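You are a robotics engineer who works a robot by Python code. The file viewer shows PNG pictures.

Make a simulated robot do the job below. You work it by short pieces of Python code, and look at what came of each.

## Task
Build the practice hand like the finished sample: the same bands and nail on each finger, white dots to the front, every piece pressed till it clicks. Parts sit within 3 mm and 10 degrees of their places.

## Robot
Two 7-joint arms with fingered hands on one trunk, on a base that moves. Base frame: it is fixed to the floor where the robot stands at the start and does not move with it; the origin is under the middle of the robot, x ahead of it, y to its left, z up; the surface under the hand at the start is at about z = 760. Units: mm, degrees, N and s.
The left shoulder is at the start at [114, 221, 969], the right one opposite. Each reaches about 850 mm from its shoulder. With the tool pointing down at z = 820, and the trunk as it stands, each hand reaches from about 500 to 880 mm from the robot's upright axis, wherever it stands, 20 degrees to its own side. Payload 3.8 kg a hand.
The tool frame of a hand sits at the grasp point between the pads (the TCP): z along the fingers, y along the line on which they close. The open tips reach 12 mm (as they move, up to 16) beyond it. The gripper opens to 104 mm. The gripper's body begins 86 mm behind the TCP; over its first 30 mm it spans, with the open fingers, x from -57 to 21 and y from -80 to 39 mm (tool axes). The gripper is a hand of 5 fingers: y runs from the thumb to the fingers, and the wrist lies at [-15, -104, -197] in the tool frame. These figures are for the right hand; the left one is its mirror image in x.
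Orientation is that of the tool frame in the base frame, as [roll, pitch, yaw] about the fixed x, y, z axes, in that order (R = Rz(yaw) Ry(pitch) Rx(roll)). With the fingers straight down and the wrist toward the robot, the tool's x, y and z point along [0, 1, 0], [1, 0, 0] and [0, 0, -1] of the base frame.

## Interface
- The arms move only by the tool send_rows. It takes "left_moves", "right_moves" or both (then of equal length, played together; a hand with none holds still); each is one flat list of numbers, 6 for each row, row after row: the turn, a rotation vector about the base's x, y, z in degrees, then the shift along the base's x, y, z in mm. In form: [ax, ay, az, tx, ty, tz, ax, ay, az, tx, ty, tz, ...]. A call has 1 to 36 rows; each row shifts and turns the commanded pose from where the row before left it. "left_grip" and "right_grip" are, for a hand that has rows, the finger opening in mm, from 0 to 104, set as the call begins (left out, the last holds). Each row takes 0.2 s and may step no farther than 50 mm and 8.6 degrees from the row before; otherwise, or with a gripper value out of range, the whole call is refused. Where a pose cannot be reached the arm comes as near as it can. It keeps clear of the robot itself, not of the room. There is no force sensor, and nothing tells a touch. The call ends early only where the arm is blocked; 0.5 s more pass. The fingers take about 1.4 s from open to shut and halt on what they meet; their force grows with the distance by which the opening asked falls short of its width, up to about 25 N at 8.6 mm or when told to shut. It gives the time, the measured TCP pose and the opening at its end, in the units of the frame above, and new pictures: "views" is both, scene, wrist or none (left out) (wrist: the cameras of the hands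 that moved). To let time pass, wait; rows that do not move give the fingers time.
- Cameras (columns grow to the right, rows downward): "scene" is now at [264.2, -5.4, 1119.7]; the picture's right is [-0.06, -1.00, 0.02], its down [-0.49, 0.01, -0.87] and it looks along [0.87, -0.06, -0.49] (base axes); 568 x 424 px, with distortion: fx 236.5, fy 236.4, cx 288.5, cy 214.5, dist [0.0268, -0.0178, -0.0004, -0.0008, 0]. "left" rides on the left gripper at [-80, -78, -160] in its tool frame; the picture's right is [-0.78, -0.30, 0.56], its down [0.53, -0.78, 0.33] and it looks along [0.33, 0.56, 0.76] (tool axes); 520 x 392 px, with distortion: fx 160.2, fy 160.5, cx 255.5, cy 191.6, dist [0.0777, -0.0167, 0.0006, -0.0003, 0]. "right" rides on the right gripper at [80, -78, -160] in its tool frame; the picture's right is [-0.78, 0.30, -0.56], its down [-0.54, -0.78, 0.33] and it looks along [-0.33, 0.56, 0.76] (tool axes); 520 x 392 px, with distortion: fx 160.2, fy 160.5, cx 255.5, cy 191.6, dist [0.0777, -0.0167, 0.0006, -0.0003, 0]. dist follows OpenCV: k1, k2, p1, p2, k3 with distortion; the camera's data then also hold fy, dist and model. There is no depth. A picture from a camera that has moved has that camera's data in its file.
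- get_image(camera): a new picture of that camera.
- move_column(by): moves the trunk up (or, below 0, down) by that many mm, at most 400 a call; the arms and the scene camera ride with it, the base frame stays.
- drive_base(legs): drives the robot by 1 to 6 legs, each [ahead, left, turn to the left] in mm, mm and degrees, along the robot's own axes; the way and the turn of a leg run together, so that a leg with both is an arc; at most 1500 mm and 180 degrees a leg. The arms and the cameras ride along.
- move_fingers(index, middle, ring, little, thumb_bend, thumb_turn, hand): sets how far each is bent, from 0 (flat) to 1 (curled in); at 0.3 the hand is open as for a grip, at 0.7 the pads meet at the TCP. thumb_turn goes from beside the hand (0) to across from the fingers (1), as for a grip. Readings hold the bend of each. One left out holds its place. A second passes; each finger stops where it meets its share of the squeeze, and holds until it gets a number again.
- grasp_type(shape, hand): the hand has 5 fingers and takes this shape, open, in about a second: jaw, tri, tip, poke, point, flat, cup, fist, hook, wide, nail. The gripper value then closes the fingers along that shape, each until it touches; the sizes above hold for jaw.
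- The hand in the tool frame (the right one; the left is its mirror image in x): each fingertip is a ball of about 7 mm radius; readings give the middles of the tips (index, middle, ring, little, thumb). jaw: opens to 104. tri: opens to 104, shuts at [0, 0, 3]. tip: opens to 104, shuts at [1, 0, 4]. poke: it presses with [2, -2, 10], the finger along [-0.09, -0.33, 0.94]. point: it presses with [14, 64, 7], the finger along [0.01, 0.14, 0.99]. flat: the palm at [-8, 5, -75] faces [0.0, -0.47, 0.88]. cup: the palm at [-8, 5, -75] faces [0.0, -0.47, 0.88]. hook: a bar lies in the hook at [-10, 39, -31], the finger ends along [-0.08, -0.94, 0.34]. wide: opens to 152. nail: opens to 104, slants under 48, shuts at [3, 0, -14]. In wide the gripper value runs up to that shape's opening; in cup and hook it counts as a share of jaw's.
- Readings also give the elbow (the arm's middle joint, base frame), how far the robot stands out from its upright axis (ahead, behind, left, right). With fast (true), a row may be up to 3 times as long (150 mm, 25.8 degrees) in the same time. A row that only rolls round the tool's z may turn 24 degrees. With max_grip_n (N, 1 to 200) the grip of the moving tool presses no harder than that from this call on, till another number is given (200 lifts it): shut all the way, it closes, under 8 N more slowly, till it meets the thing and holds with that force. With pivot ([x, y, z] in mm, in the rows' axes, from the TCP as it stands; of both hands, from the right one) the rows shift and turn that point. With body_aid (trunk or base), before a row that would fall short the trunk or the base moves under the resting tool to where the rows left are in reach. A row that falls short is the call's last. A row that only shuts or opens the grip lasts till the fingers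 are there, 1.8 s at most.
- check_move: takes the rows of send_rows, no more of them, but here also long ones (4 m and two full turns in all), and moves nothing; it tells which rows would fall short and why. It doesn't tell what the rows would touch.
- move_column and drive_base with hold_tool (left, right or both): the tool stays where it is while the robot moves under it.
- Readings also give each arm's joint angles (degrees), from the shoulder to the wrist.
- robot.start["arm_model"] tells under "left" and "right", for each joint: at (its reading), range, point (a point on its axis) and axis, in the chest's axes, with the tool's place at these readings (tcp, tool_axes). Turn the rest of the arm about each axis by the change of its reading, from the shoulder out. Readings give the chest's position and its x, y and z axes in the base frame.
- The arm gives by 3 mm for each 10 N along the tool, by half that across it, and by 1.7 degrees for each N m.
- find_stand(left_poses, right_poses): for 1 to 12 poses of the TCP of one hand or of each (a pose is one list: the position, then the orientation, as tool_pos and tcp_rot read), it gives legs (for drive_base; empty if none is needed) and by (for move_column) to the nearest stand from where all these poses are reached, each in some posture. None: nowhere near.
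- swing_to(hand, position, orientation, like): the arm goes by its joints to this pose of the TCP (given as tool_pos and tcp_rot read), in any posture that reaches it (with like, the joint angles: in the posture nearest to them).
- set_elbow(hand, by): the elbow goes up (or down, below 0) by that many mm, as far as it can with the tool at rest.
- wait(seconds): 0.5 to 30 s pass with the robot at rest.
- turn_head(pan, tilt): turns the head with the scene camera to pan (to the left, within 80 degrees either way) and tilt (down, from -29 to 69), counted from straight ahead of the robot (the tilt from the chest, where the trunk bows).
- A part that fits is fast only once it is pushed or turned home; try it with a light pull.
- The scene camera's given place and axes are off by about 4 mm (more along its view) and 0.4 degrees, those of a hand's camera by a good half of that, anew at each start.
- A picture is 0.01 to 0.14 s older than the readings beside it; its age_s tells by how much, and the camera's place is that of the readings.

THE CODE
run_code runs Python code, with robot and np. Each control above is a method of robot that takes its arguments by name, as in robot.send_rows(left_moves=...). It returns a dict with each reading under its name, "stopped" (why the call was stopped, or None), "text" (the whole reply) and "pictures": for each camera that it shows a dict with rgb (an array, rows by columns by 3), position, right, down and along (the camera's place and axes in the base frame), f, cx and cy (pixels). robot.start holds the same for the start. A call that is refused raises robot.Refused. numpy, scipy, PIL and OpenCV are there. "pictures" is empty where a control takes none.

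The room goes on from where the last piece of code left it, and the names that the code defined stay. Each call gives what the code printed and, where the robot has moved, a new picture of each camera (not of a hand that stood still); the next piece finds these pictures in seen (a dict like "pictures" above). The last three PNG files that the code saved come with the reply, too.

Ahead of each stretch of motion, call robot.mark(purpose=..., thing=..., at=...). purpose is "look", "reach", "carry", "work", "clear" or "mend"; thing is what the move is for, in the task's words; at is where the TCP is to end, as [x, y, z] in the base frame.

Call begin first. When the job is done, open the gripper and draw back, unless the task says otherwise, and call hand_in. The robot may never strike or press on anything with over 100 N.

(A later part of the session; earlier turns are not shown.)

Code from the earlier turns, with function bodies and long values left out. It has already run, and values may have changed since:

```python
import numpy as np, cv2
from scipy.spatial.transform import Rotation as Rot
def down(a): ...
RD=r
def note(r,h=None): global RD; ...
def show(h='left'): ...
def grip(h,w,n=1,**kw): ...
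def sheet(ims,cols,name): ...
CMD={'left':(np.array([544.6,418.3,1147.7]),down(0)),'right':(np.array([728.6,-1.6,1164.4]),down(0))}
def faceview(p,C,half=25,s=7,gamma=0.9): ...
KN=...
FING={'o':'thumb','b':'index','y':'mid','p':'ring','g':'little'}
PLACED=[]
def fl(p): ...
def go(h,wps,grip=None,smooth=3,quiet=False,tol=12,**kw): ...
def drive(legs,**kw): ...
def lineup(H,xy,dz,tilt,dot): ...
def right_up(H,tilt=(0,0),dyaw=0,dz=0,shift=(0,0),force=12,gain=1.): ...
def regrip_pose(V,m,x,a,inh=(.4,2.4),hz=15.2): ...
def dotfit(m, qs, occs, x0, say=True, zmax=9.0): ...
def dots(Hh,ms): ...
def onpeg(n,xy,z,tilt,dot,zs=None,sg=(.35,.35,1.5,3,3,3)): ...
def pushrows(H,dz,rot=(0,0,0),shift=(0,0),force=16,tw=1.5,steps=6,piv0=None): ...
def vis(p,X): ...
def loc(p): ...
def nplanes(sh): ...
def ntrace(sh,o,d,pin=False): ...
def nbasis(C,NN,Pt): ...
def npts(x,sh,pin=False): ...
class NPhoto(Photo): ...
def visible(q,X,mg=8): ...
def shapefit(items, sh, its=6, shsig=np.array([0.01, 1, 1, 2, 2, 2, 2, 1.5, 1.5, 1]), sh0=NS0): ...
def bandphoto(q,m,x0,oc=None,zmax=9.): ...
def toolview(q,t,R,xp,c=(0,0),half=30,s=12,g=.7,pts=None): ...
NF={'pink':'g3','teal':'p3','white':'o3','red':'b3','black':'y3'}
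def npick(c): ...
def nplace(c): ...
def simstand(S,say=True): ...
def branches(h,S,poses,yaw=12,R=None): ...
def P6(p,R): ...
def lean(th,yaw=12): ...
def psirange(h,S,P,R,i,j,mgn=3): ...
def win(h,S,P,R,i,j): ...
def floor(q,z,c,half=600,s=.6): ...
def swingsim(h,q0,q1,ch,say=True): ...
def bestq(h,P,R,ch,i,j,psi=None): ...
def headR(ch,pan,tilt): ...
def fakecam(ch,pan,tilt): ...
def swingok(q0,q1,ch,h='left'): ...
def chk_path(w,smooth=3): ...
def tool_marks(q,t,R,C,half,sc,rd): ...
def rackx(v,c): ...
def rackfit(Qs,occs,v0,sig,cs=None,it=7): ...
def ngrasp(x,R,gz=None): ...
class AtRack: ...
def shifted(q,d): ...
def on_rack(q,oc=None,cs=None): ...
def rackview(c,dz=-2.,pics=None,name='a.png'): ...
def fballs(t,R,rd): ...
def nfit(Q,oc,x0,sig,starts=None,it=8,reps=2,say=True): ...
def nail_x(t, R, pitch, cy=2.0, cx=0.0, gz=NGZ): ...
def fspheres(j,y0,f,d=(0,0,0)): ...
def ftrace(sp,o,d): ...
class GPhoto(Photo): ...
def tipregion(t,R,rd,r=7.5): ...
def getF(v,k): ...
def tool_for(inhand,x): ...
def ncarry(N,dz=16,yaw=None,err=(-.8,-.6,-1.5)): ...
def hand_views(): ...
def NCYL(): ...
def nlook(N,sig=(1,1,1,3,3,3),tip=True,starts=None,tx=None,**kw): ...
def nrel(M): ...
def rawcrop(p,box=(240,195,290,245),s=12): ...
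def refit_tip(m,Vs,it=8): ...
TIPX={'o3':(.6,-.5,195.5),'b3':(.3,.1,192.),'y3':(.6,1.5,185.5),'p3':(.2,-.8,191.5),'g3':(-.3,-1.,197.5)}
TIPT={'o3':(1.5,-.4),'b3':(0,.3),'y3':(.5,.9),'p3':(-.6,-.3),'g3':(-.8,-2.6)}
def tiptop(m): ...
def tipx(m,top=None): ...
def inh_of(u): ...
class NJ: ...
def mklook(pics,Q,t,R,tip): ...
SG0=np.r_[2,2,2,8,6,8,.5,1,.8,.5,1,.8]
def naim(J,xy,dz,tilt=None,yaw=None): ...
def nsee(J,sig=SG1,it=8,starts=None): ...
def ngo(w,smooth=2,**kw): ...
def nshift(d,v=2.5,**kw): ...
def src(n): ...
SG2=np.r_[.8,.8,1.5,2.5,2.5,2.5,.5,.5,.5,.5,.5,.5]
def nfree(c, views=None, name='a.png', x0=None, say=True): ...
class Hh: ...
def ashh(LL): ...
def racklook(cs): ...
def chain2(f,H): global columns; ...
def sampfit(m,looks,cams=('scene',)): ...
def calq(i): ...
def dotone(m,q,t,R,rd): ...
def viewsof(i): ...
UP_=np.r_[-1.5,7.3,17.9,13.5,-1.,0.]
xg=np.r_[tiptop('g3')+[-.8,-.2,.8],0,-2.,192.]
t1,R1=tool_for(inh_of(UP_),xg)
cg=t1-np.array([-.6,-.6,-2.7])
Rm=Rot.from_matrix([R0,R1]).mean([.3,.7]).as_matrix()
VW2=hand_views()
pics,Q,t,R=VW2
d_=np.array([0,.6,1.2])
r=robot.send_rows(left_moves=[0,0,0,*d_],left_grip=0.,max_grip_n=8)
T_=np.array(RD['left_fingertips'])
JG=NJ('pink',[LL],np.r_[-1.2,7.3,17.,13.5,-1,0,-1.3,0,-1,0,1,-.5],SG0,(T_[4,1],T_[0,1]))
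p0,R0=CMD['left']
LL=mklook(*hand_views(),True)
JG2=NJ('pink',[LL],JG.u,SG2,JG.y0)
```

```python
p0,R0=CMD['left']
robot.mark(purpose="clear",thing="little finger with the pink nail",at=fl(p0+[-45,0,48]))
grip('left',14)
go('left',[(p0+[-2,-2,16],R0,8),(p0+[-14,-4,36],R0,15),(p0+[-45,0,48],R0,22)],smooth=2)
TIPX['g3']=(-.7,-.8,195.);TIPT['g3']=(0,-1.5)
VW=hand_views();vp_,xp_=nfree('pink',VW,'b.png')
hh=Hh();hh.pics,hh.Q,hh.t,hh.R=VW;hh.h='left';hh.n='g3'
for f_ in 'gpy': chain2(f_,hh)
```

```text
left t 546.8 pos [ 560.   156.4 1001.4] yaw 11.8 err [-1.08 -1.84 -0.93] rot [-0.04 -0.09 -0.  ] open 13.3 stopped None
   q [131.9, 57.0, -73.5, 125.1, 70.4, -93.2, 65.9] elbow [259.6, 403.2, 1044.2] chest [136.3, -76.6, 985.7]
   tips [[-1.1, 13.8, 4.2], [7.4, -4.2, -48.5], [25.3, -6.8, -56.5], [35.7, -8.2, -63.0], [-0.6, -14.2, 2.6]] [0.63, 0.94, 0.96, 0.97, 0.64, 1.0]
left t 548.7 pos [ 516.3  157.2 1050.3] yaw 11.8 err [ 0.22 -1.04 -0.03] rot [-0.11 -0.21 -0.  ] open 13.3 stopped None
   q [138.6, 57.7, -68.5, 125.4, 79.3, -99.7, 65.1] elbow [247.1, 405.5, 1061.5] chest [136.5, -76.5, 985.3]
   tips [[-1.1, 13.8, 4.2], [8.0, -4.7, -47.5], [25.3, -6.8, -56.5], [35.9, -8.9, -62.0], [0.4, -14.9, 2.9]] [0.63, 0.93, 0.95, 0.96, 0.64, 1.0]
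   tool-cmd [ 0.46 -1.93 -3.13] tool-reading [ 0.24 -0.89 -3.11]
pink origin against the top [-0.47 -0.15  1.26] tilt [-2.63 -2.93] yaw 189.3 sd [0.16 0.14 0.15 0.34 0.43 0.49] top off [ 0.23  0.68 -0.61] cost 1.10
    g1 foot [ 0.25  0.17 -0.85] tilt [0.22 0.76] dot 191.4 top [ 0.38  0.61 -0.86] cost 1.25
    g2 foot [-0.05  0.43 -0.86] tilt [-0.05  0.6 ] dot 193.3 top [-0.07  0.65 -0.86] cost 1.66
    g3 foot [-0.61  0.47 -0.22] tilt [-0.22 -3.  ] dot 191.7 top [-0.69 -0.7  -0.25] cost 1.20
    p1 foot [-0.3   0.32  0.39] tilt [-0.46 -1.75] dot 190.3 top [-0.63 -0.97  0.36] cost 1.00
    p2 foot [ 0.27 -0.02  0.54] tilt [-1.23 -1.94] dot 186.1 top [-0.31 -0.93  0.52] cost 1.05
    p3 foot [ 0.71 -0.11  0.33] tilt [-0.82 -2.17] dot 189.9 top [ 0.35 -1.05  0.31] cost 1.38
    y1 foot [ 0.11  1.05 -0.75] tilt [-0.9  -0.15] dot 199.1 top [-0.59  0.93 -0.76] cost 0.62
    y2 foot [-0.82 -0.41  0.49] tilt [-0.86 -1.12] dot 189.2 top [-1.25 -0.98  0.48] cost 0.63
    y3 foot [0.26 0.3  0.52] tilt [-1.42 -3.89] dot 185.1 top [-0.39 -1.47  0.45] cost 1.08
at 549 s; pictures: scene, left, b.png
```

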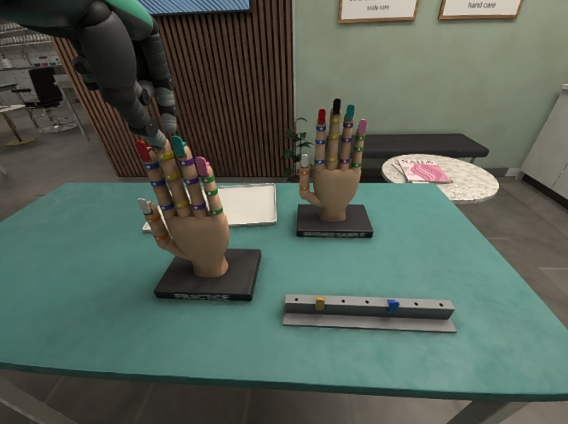

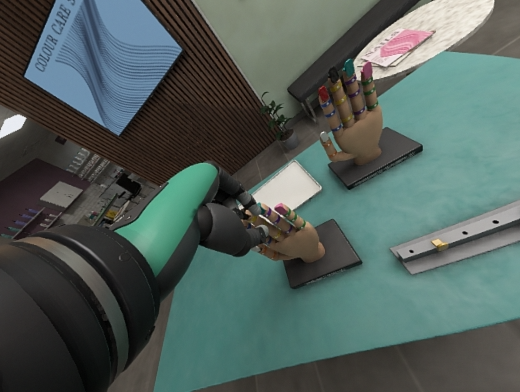

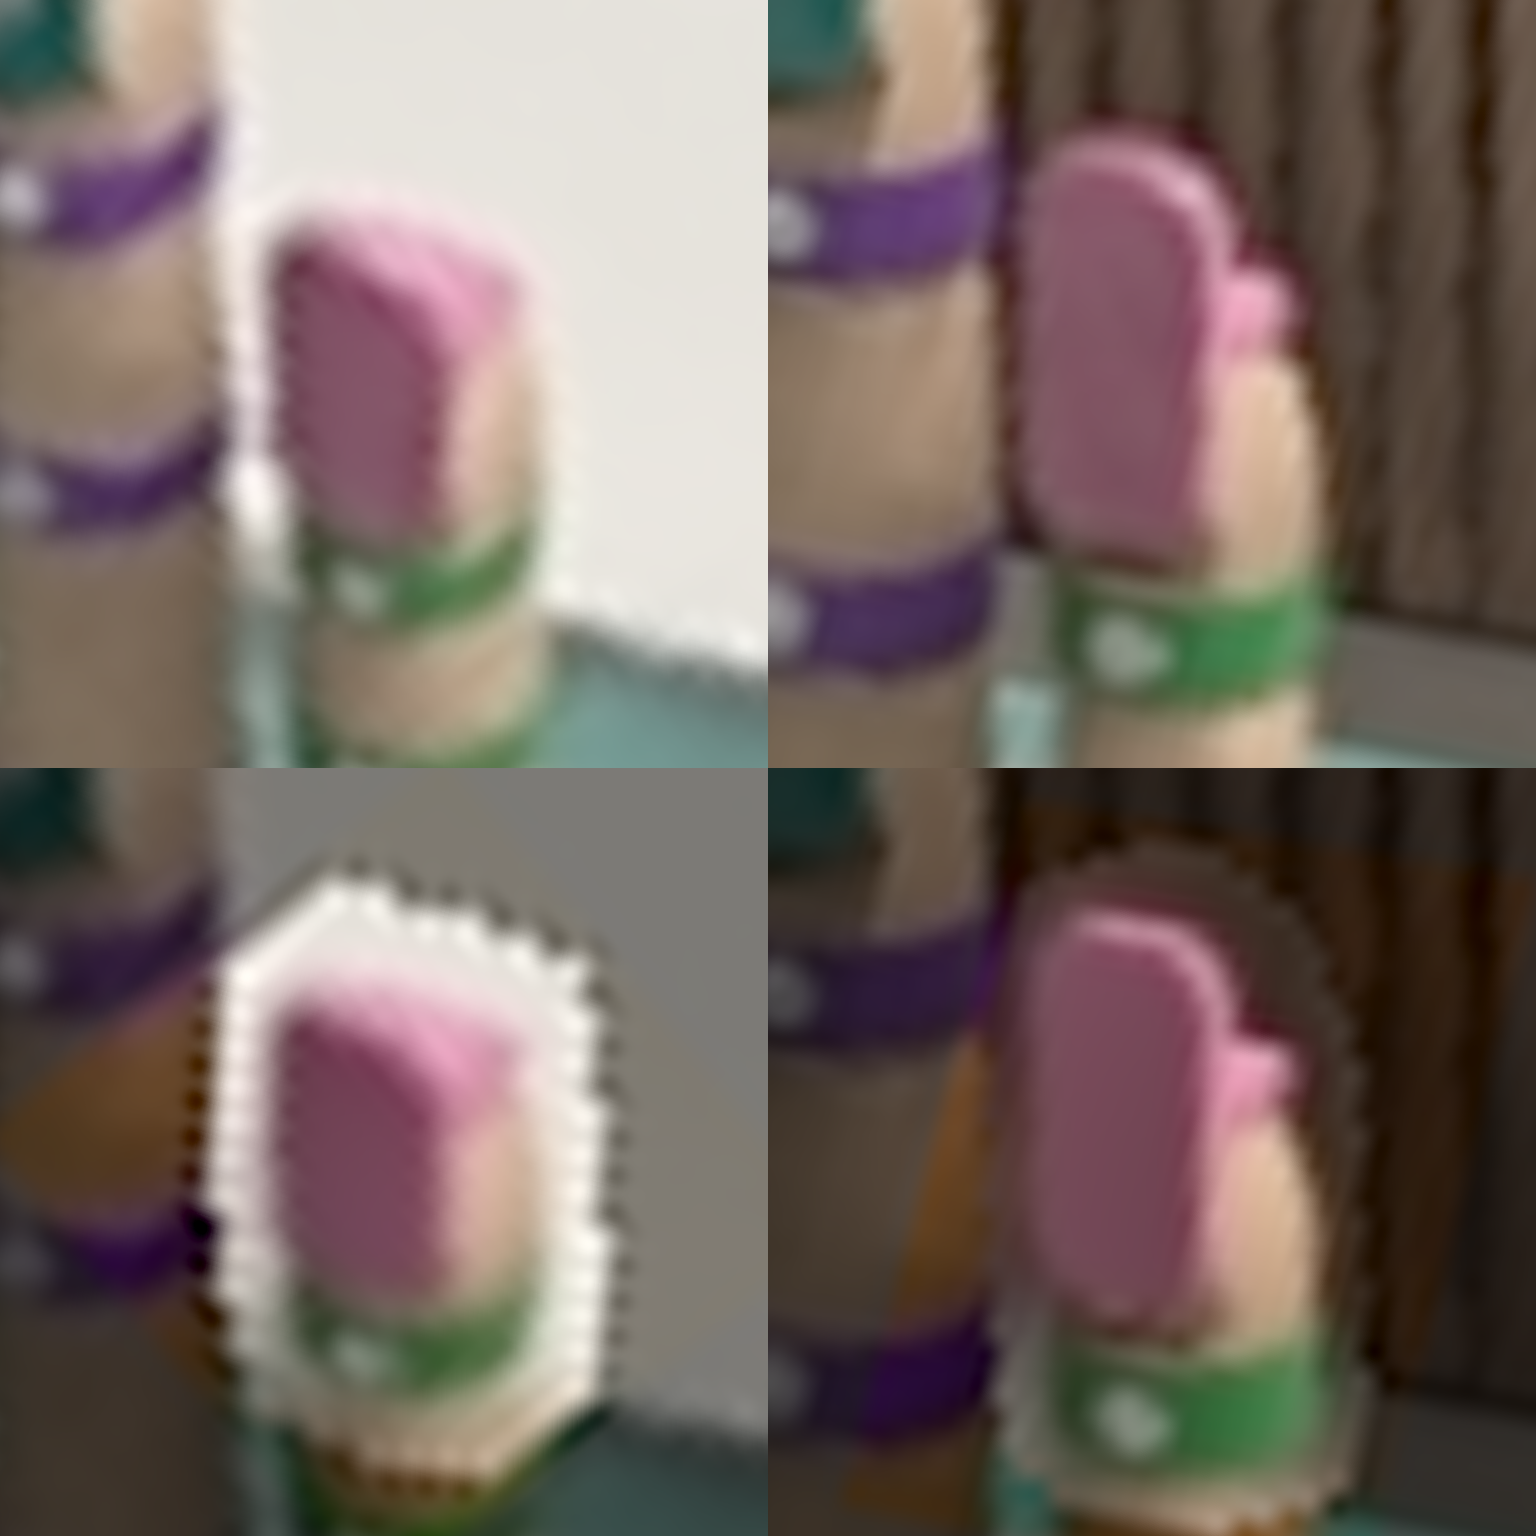

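```python
RF=down(14);pf=np.array([435,285,1010.])
robot.mark(purpose="clear",thing="practice hand",at=fl(pf))
R0=CMD['left'][1];Rm=Rot.from_matrix([R0,RF]).mean([.7,.3]).as_matrix()
ngo([(np.array([470,185,1056]),Rm,30),(pf,RF,35)],smooth=3,grip=70)
VW=hand_views()
sheet([faceview(q_,np.r_[KN['mid'][:2]+np.array([0,5]),945],100,4,.75) for q_ in VW[1]]+[faceview(q_,np.array([776,10,945.]),100,4,.75) for q_ in VW[1]],2,'a.png')
```

```text
8 rows: every row is in reach | model: arm clearance 231, ik err 0.1, lowest elbow 1005, margin 12, max step 5, q end [ 135.   84.  -65.  127.   94. -102.   46.] elbow [ 129.  439. 1005.]
left t 550.8 pos [ 433.9  286.2 1007.6] yaw 14.0 err [-1.1  1.2 -2.4] rot [ 0.15 -0.17 -0.  ] open 68.8 stopped None
   q [133.9, 84.9, -64.2, 127.5, 94.1, -101.3, 45.6] elbow [125.5, 440.7, 1004.1] chest [135.3, -76.8, 986.8]
   tips [[-0.1, 42.3, 4.2], [8.0, -4.7, -47.5], [25.3, -6.8, -56.5], [35.9, -8.9, -62.0], [0.2, -42.9, 3.7]] [0.43, 0.93, 0.95, 0.96, 0.44, 1.0]
   tool-cmd [-2.41 -0.07 -3.65] tool-reading [-1.31 -1.27 -1.25]
at 551 s; pictures: scene, left, a.png
```

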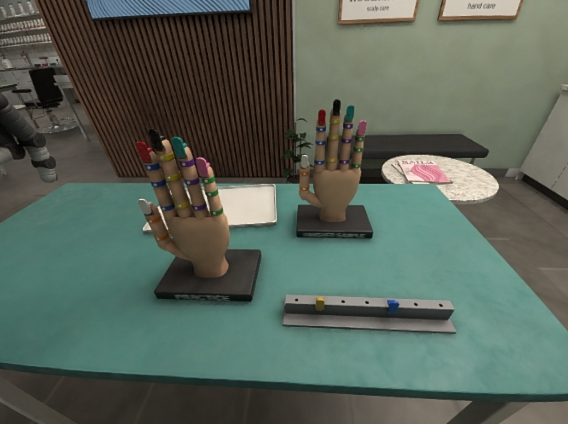

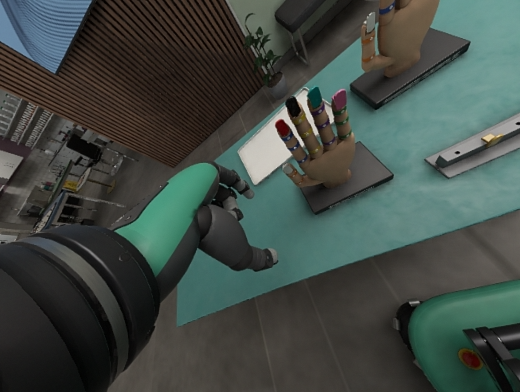

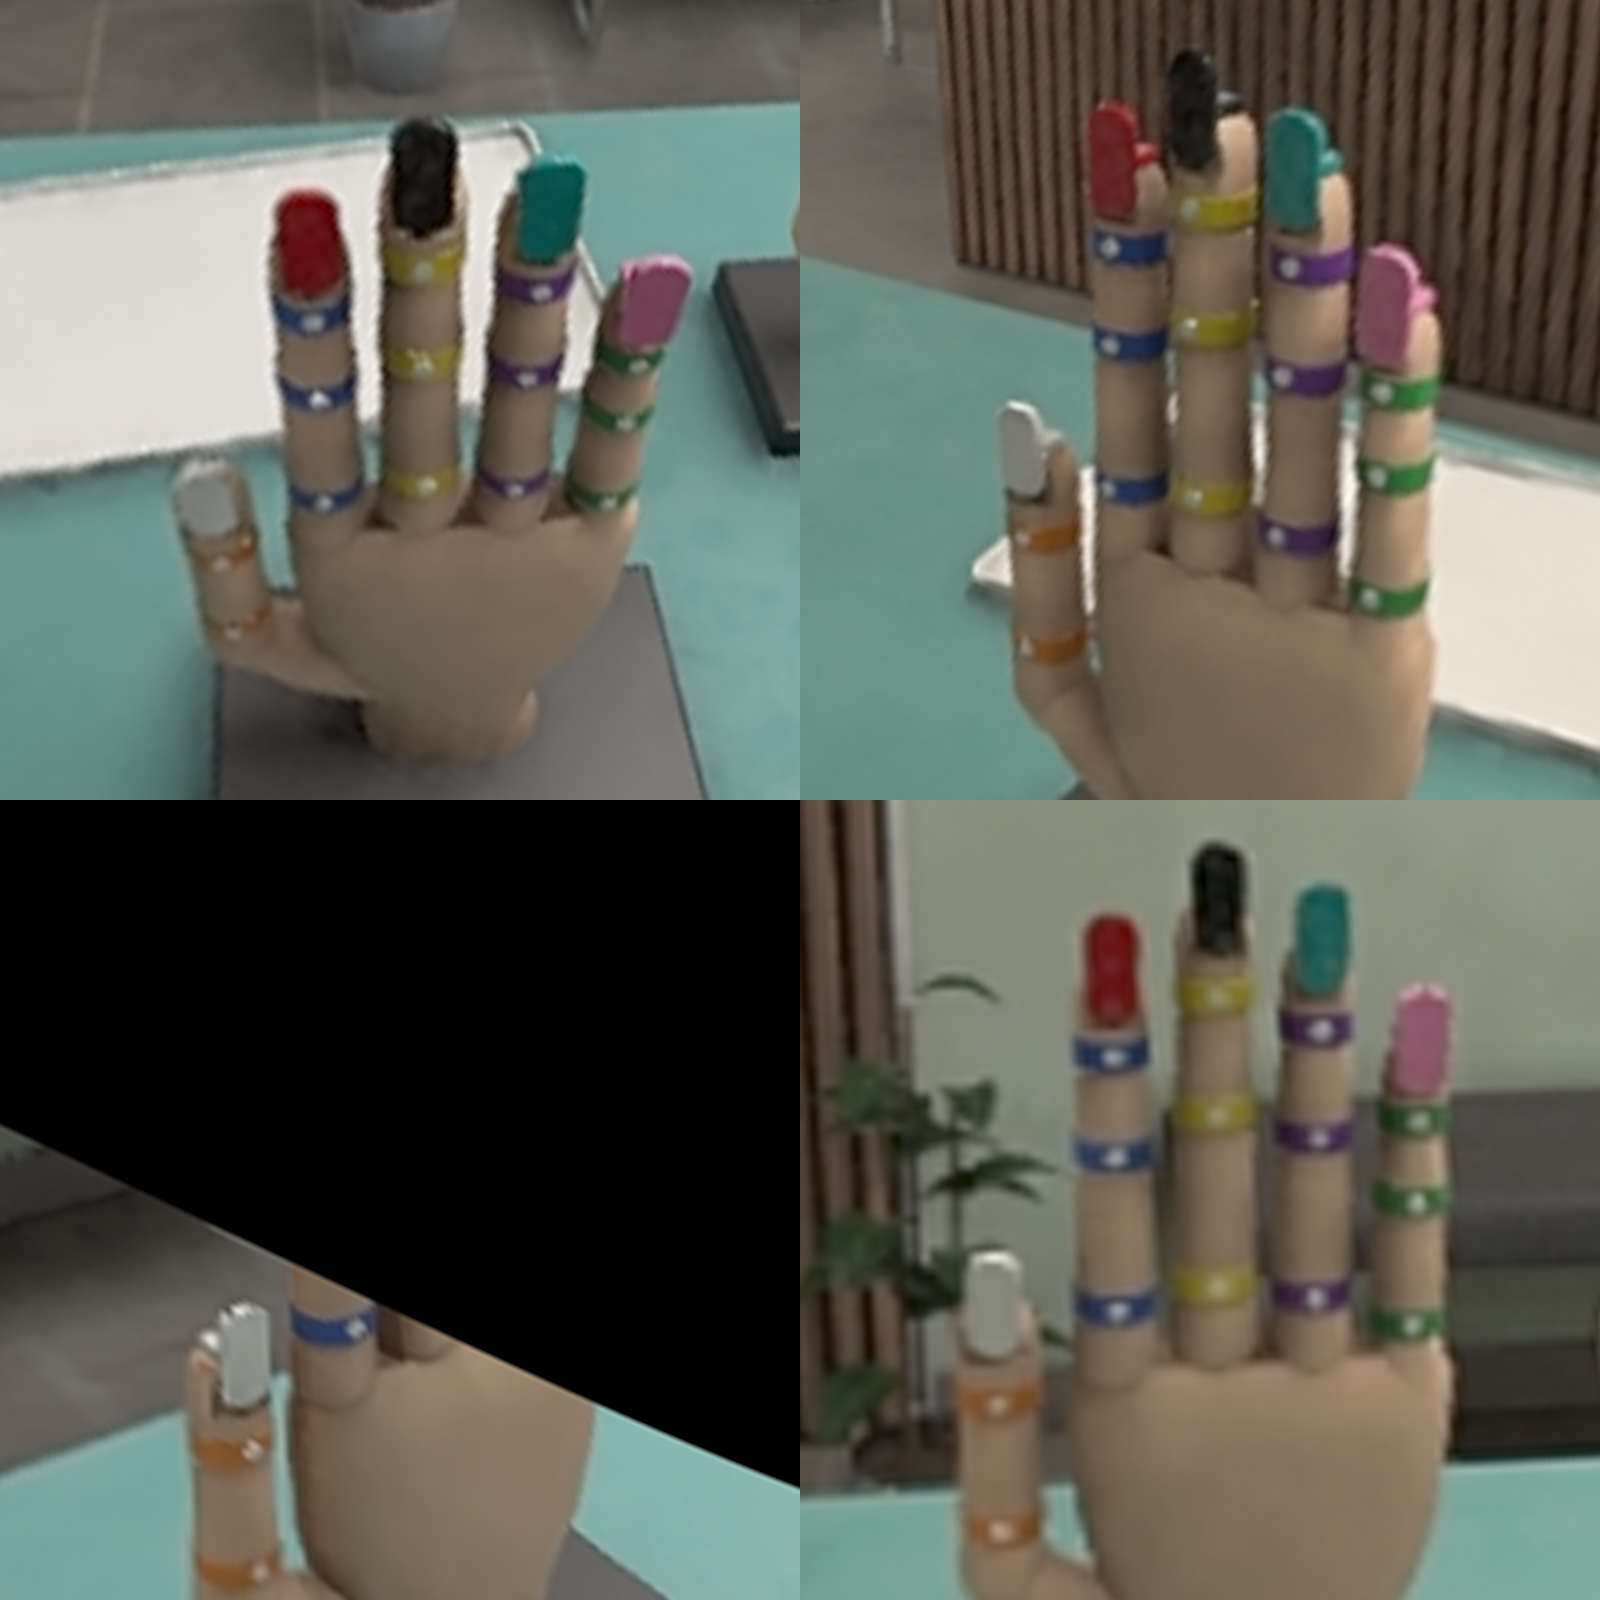

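```python
hh=Hh();hh.pics,hh.Q,hh.t,hh.R=VW;hh.h='left';hh.n='g3'
for f_ in 'obypg': chain2(f_,hh)
dots(hh,sorted(PLACED))
for c_ in ['white','red','teal','pink','black']:
    v_,x_=nfree(c_,VW,'a.png');m_=NF[c_];k_=KN[FING[m_[0]]];print('      off its place',x_[:2]-np.array(k_[:2]))
print(RD['left_opening'],RD['right_opening'],RD['right_tool_pos'])
```

```text
o1 foot [-0.63 -0.68  0.24] tilt [ 0.17 -0.37] dot 192.5 top [-0.52 -0.91  0.23] cost 0.80
    o3 foot [-0.73 -0.68 -0.84] tilt [1.08 0.68] dot 195.6 top [-0.2  -0.34 -0.84] cost 0.90
    b1 foot [ 0.03 -0.44 -0.32] tilt [-0.6  0. ] dot 187.4 top [-0.39 -0.44 -0.32] cost 0.71
    b2 foot [ 0.08 -0.38 -0.21] tilt [0.15 0.61] dot 193.4 top [ 0.14 -0.11 -0.21] cost 0.74
    b3 foot [ 0.2  -0.47 -0.16] tilt [2.41 0.16] dot 193.4 top [ 1.22 -0.41 -0.18] cost 1.04
    y1 foot [-0.62  0.1   0.39] tilt [-0.87 -0.21] dot 198.7 top [-1.3  -0.07  0.39] cost 0.66
    y2 foot [-0.69  0.11 -0.15] tilt [1.45 0.26] dot 190.7 top [ 0.04  0.24 -0.16] cost 0.65
    y3 foot [ 0.07  0.21 -0.25] tilt [ 1.42 -0.84] dot 185.8 top [ 0.72 -0.17 -0.26] cost 0.99
    p1 foot [-0.52 -0.26 -0.25] tilt [1.32 0.43] dot 187.4 top [ 0.45  0.05 -0.26] cost 0.90
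    p2 foot [ 0.    0.07 -0.13] tilt [ 2.07 -0.42] dot 187.0 top [ 0.98 -0.13 -0.15] cost 0.77
    p3 foot [ 0.41  0.24 -0.53] tilt [3.45 0.18] dot 193.2 top [ 1.91  0.32 -0.57] cost 1.14
    g1 foot [-0.56 -0.37 -0.26] tilt [0.71 0.95] dot 191.2 top [-0.15  0.17 -0.27] cost 0.91
    g2 foot [-0.64  0.19 -0.1 ] tilt [-0.98 -0.55] dot 194.5 top [-0.99 -0.01 -0.11] cost 1.10
    g3 foot [-1.5   0.12 -0.36] tilt [ 3.63 -1.21] dot 193.5 top [-0.08 -0.35 -0.41] cost 1.26
   b1 left 188.2+-1.5 scene 185.4+-1.4
   b2 left 194.1+-0.8 scene 191.7+-1.4
   b3 left 194.1+-0.9 scene 190.7+-1.7
   g1 left 193.3+-1.6 scene 189.8+-1.4
   g2 left 193.8+-1.2 scene 192.3+-1.3
   g3 left 194.3+-1.2 scene 187.8+-1.3
   o1 left 191.6+-2.3 scene 190.0+-1.8
   o3 left 195.2+-2.1 scene 196.3+-1.7
   p1 left 187.8+-1.3 scene 187.0+-1.0
   p2 left 186.9+-0.8 scene 184.5+-1.4
   p3 left 194.6+-0.9 scene 188.4+-1.3
   y1 left 197.8+-1.9 scene 199.2+-1.6
   y2 left 191.1+-1.5 scene 187.9+-2.2
   y3 left 187.2+-1.3 scene 182.0+-1.9
white origin against the top [-1.01  0.06  1.32] tilt [0.79 1.77] yaw 195.6 sd [0.16 0.18 0.21 0.46 0.64 0.79] top off [-0.96 -0.41 -0.75] cost 0.89
      off its place [-1.37 -0.85]
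red origin against the top [ 0.1  -0.37  1.55] tilt [-1.14 -1.24] yaw 191.1 sd [0.16 0.16 0.15 0.45 0.6  0.83] top off [ 0.1   0.09 -0.12] cost 0.80
      off its place [ 0.8  -0.98]
teal origin against the top [-0.98  0.07  1.29] tilt [ 0.32 -1.79] yaw 192.7 sd [0.11 0.09 0.11 0.35 0.35 0.51] top off [ 0.   -0.01 -0.25] cost 1.00
      off its place [0.02 0.26]
pink origin against the top [-0.58 -0.06  1.14] tilt [-1.7  -1.49] yaw 190.2 sd [0.12 0.09 0.12 0.31 0.37 0.43] top off [-0.15  0.33 -0.39] cost 0.92
      off its place [-1.43 -0.52]
black origin against the top [-1.36  1.02  0.58] tilt [ 2.67 -1.61] yaw 194.7 sd [0.13 0.1  0.13 0.62 0.39 0.68] top off [-0.31 -0.24 -0.03] cost 0.98
      off its place [-1.07  1.08]
68.8 103.8 [607.6, -447.7, 1097.2]
at 551 s; pictures: a.png
```

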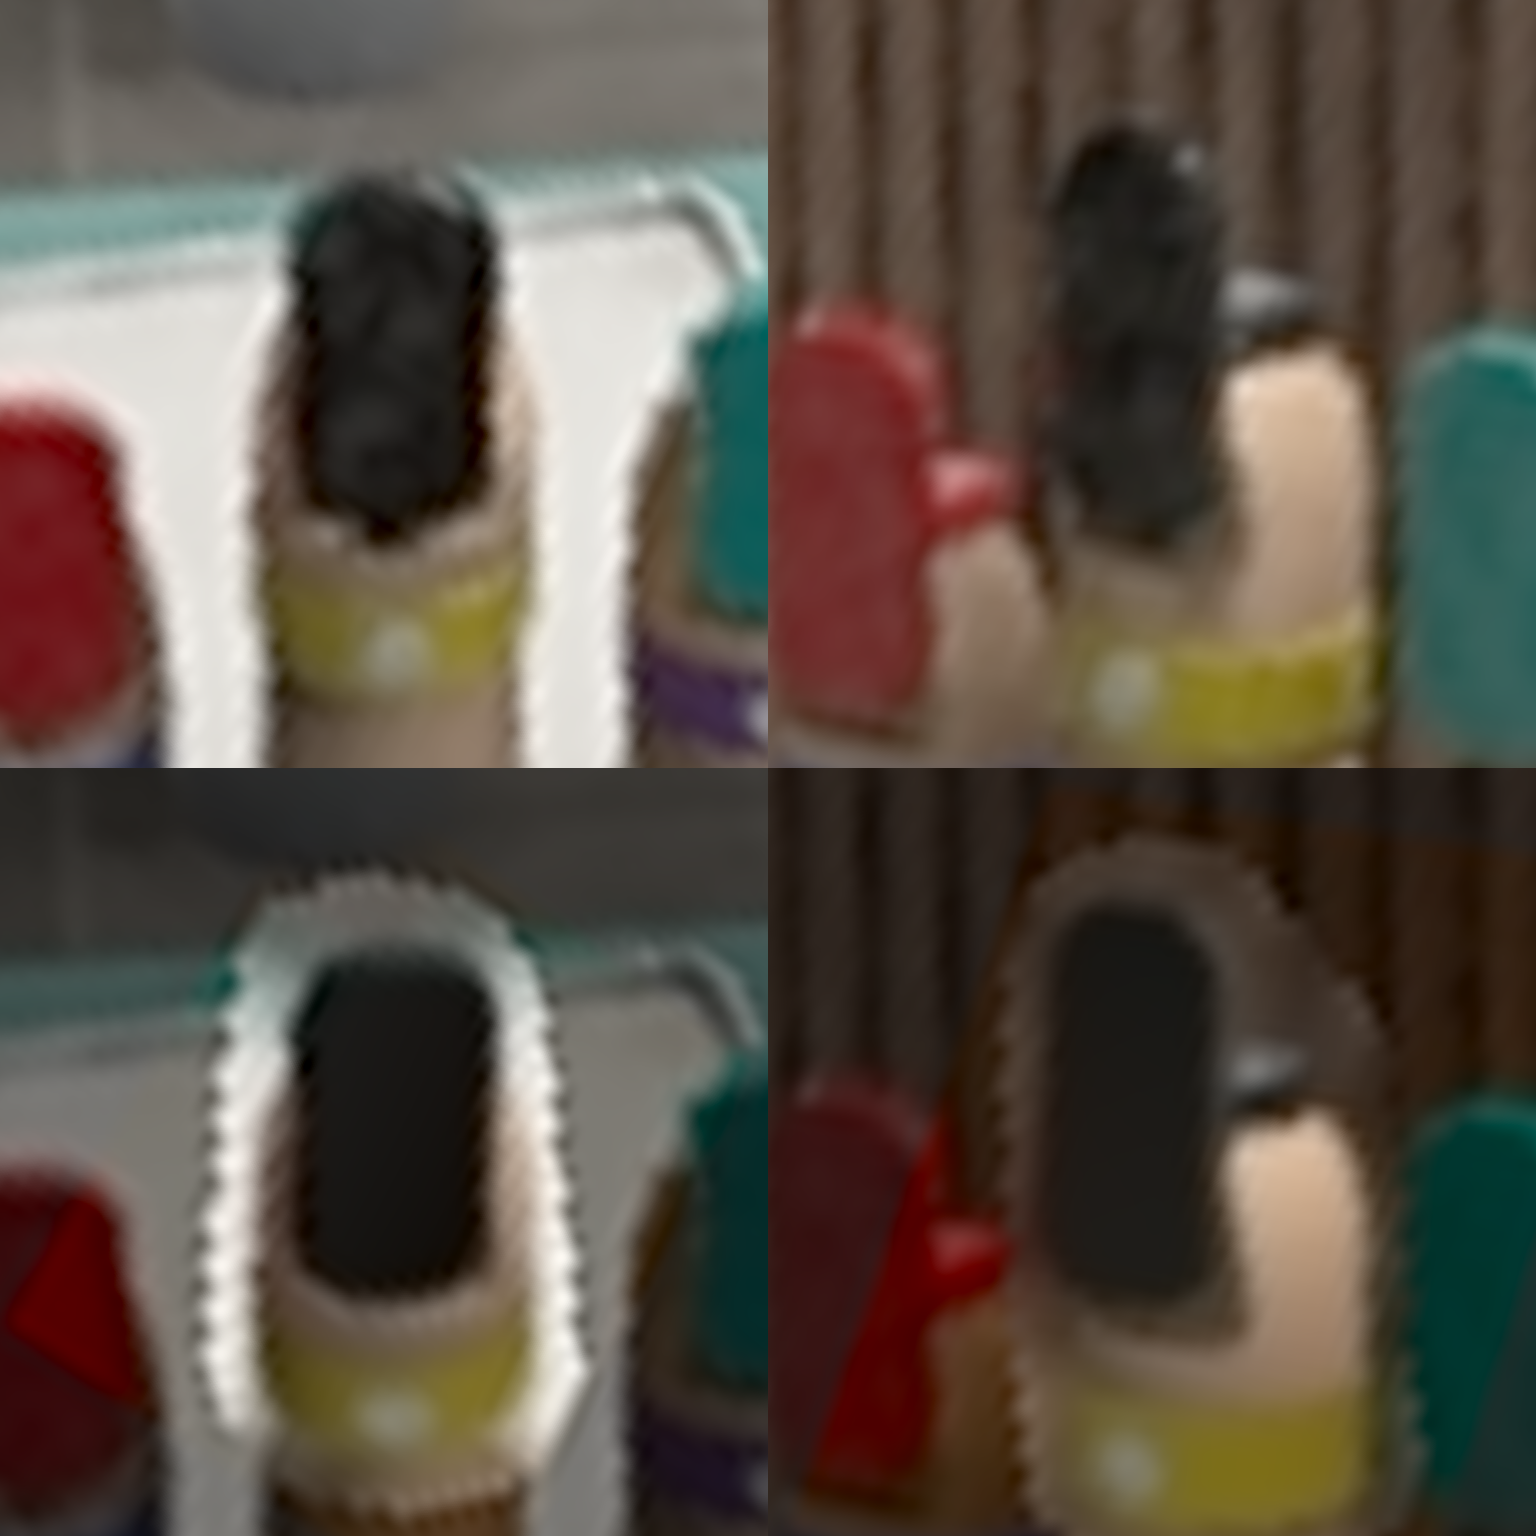

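Request:
hand_in()

```text
Handed in.
```

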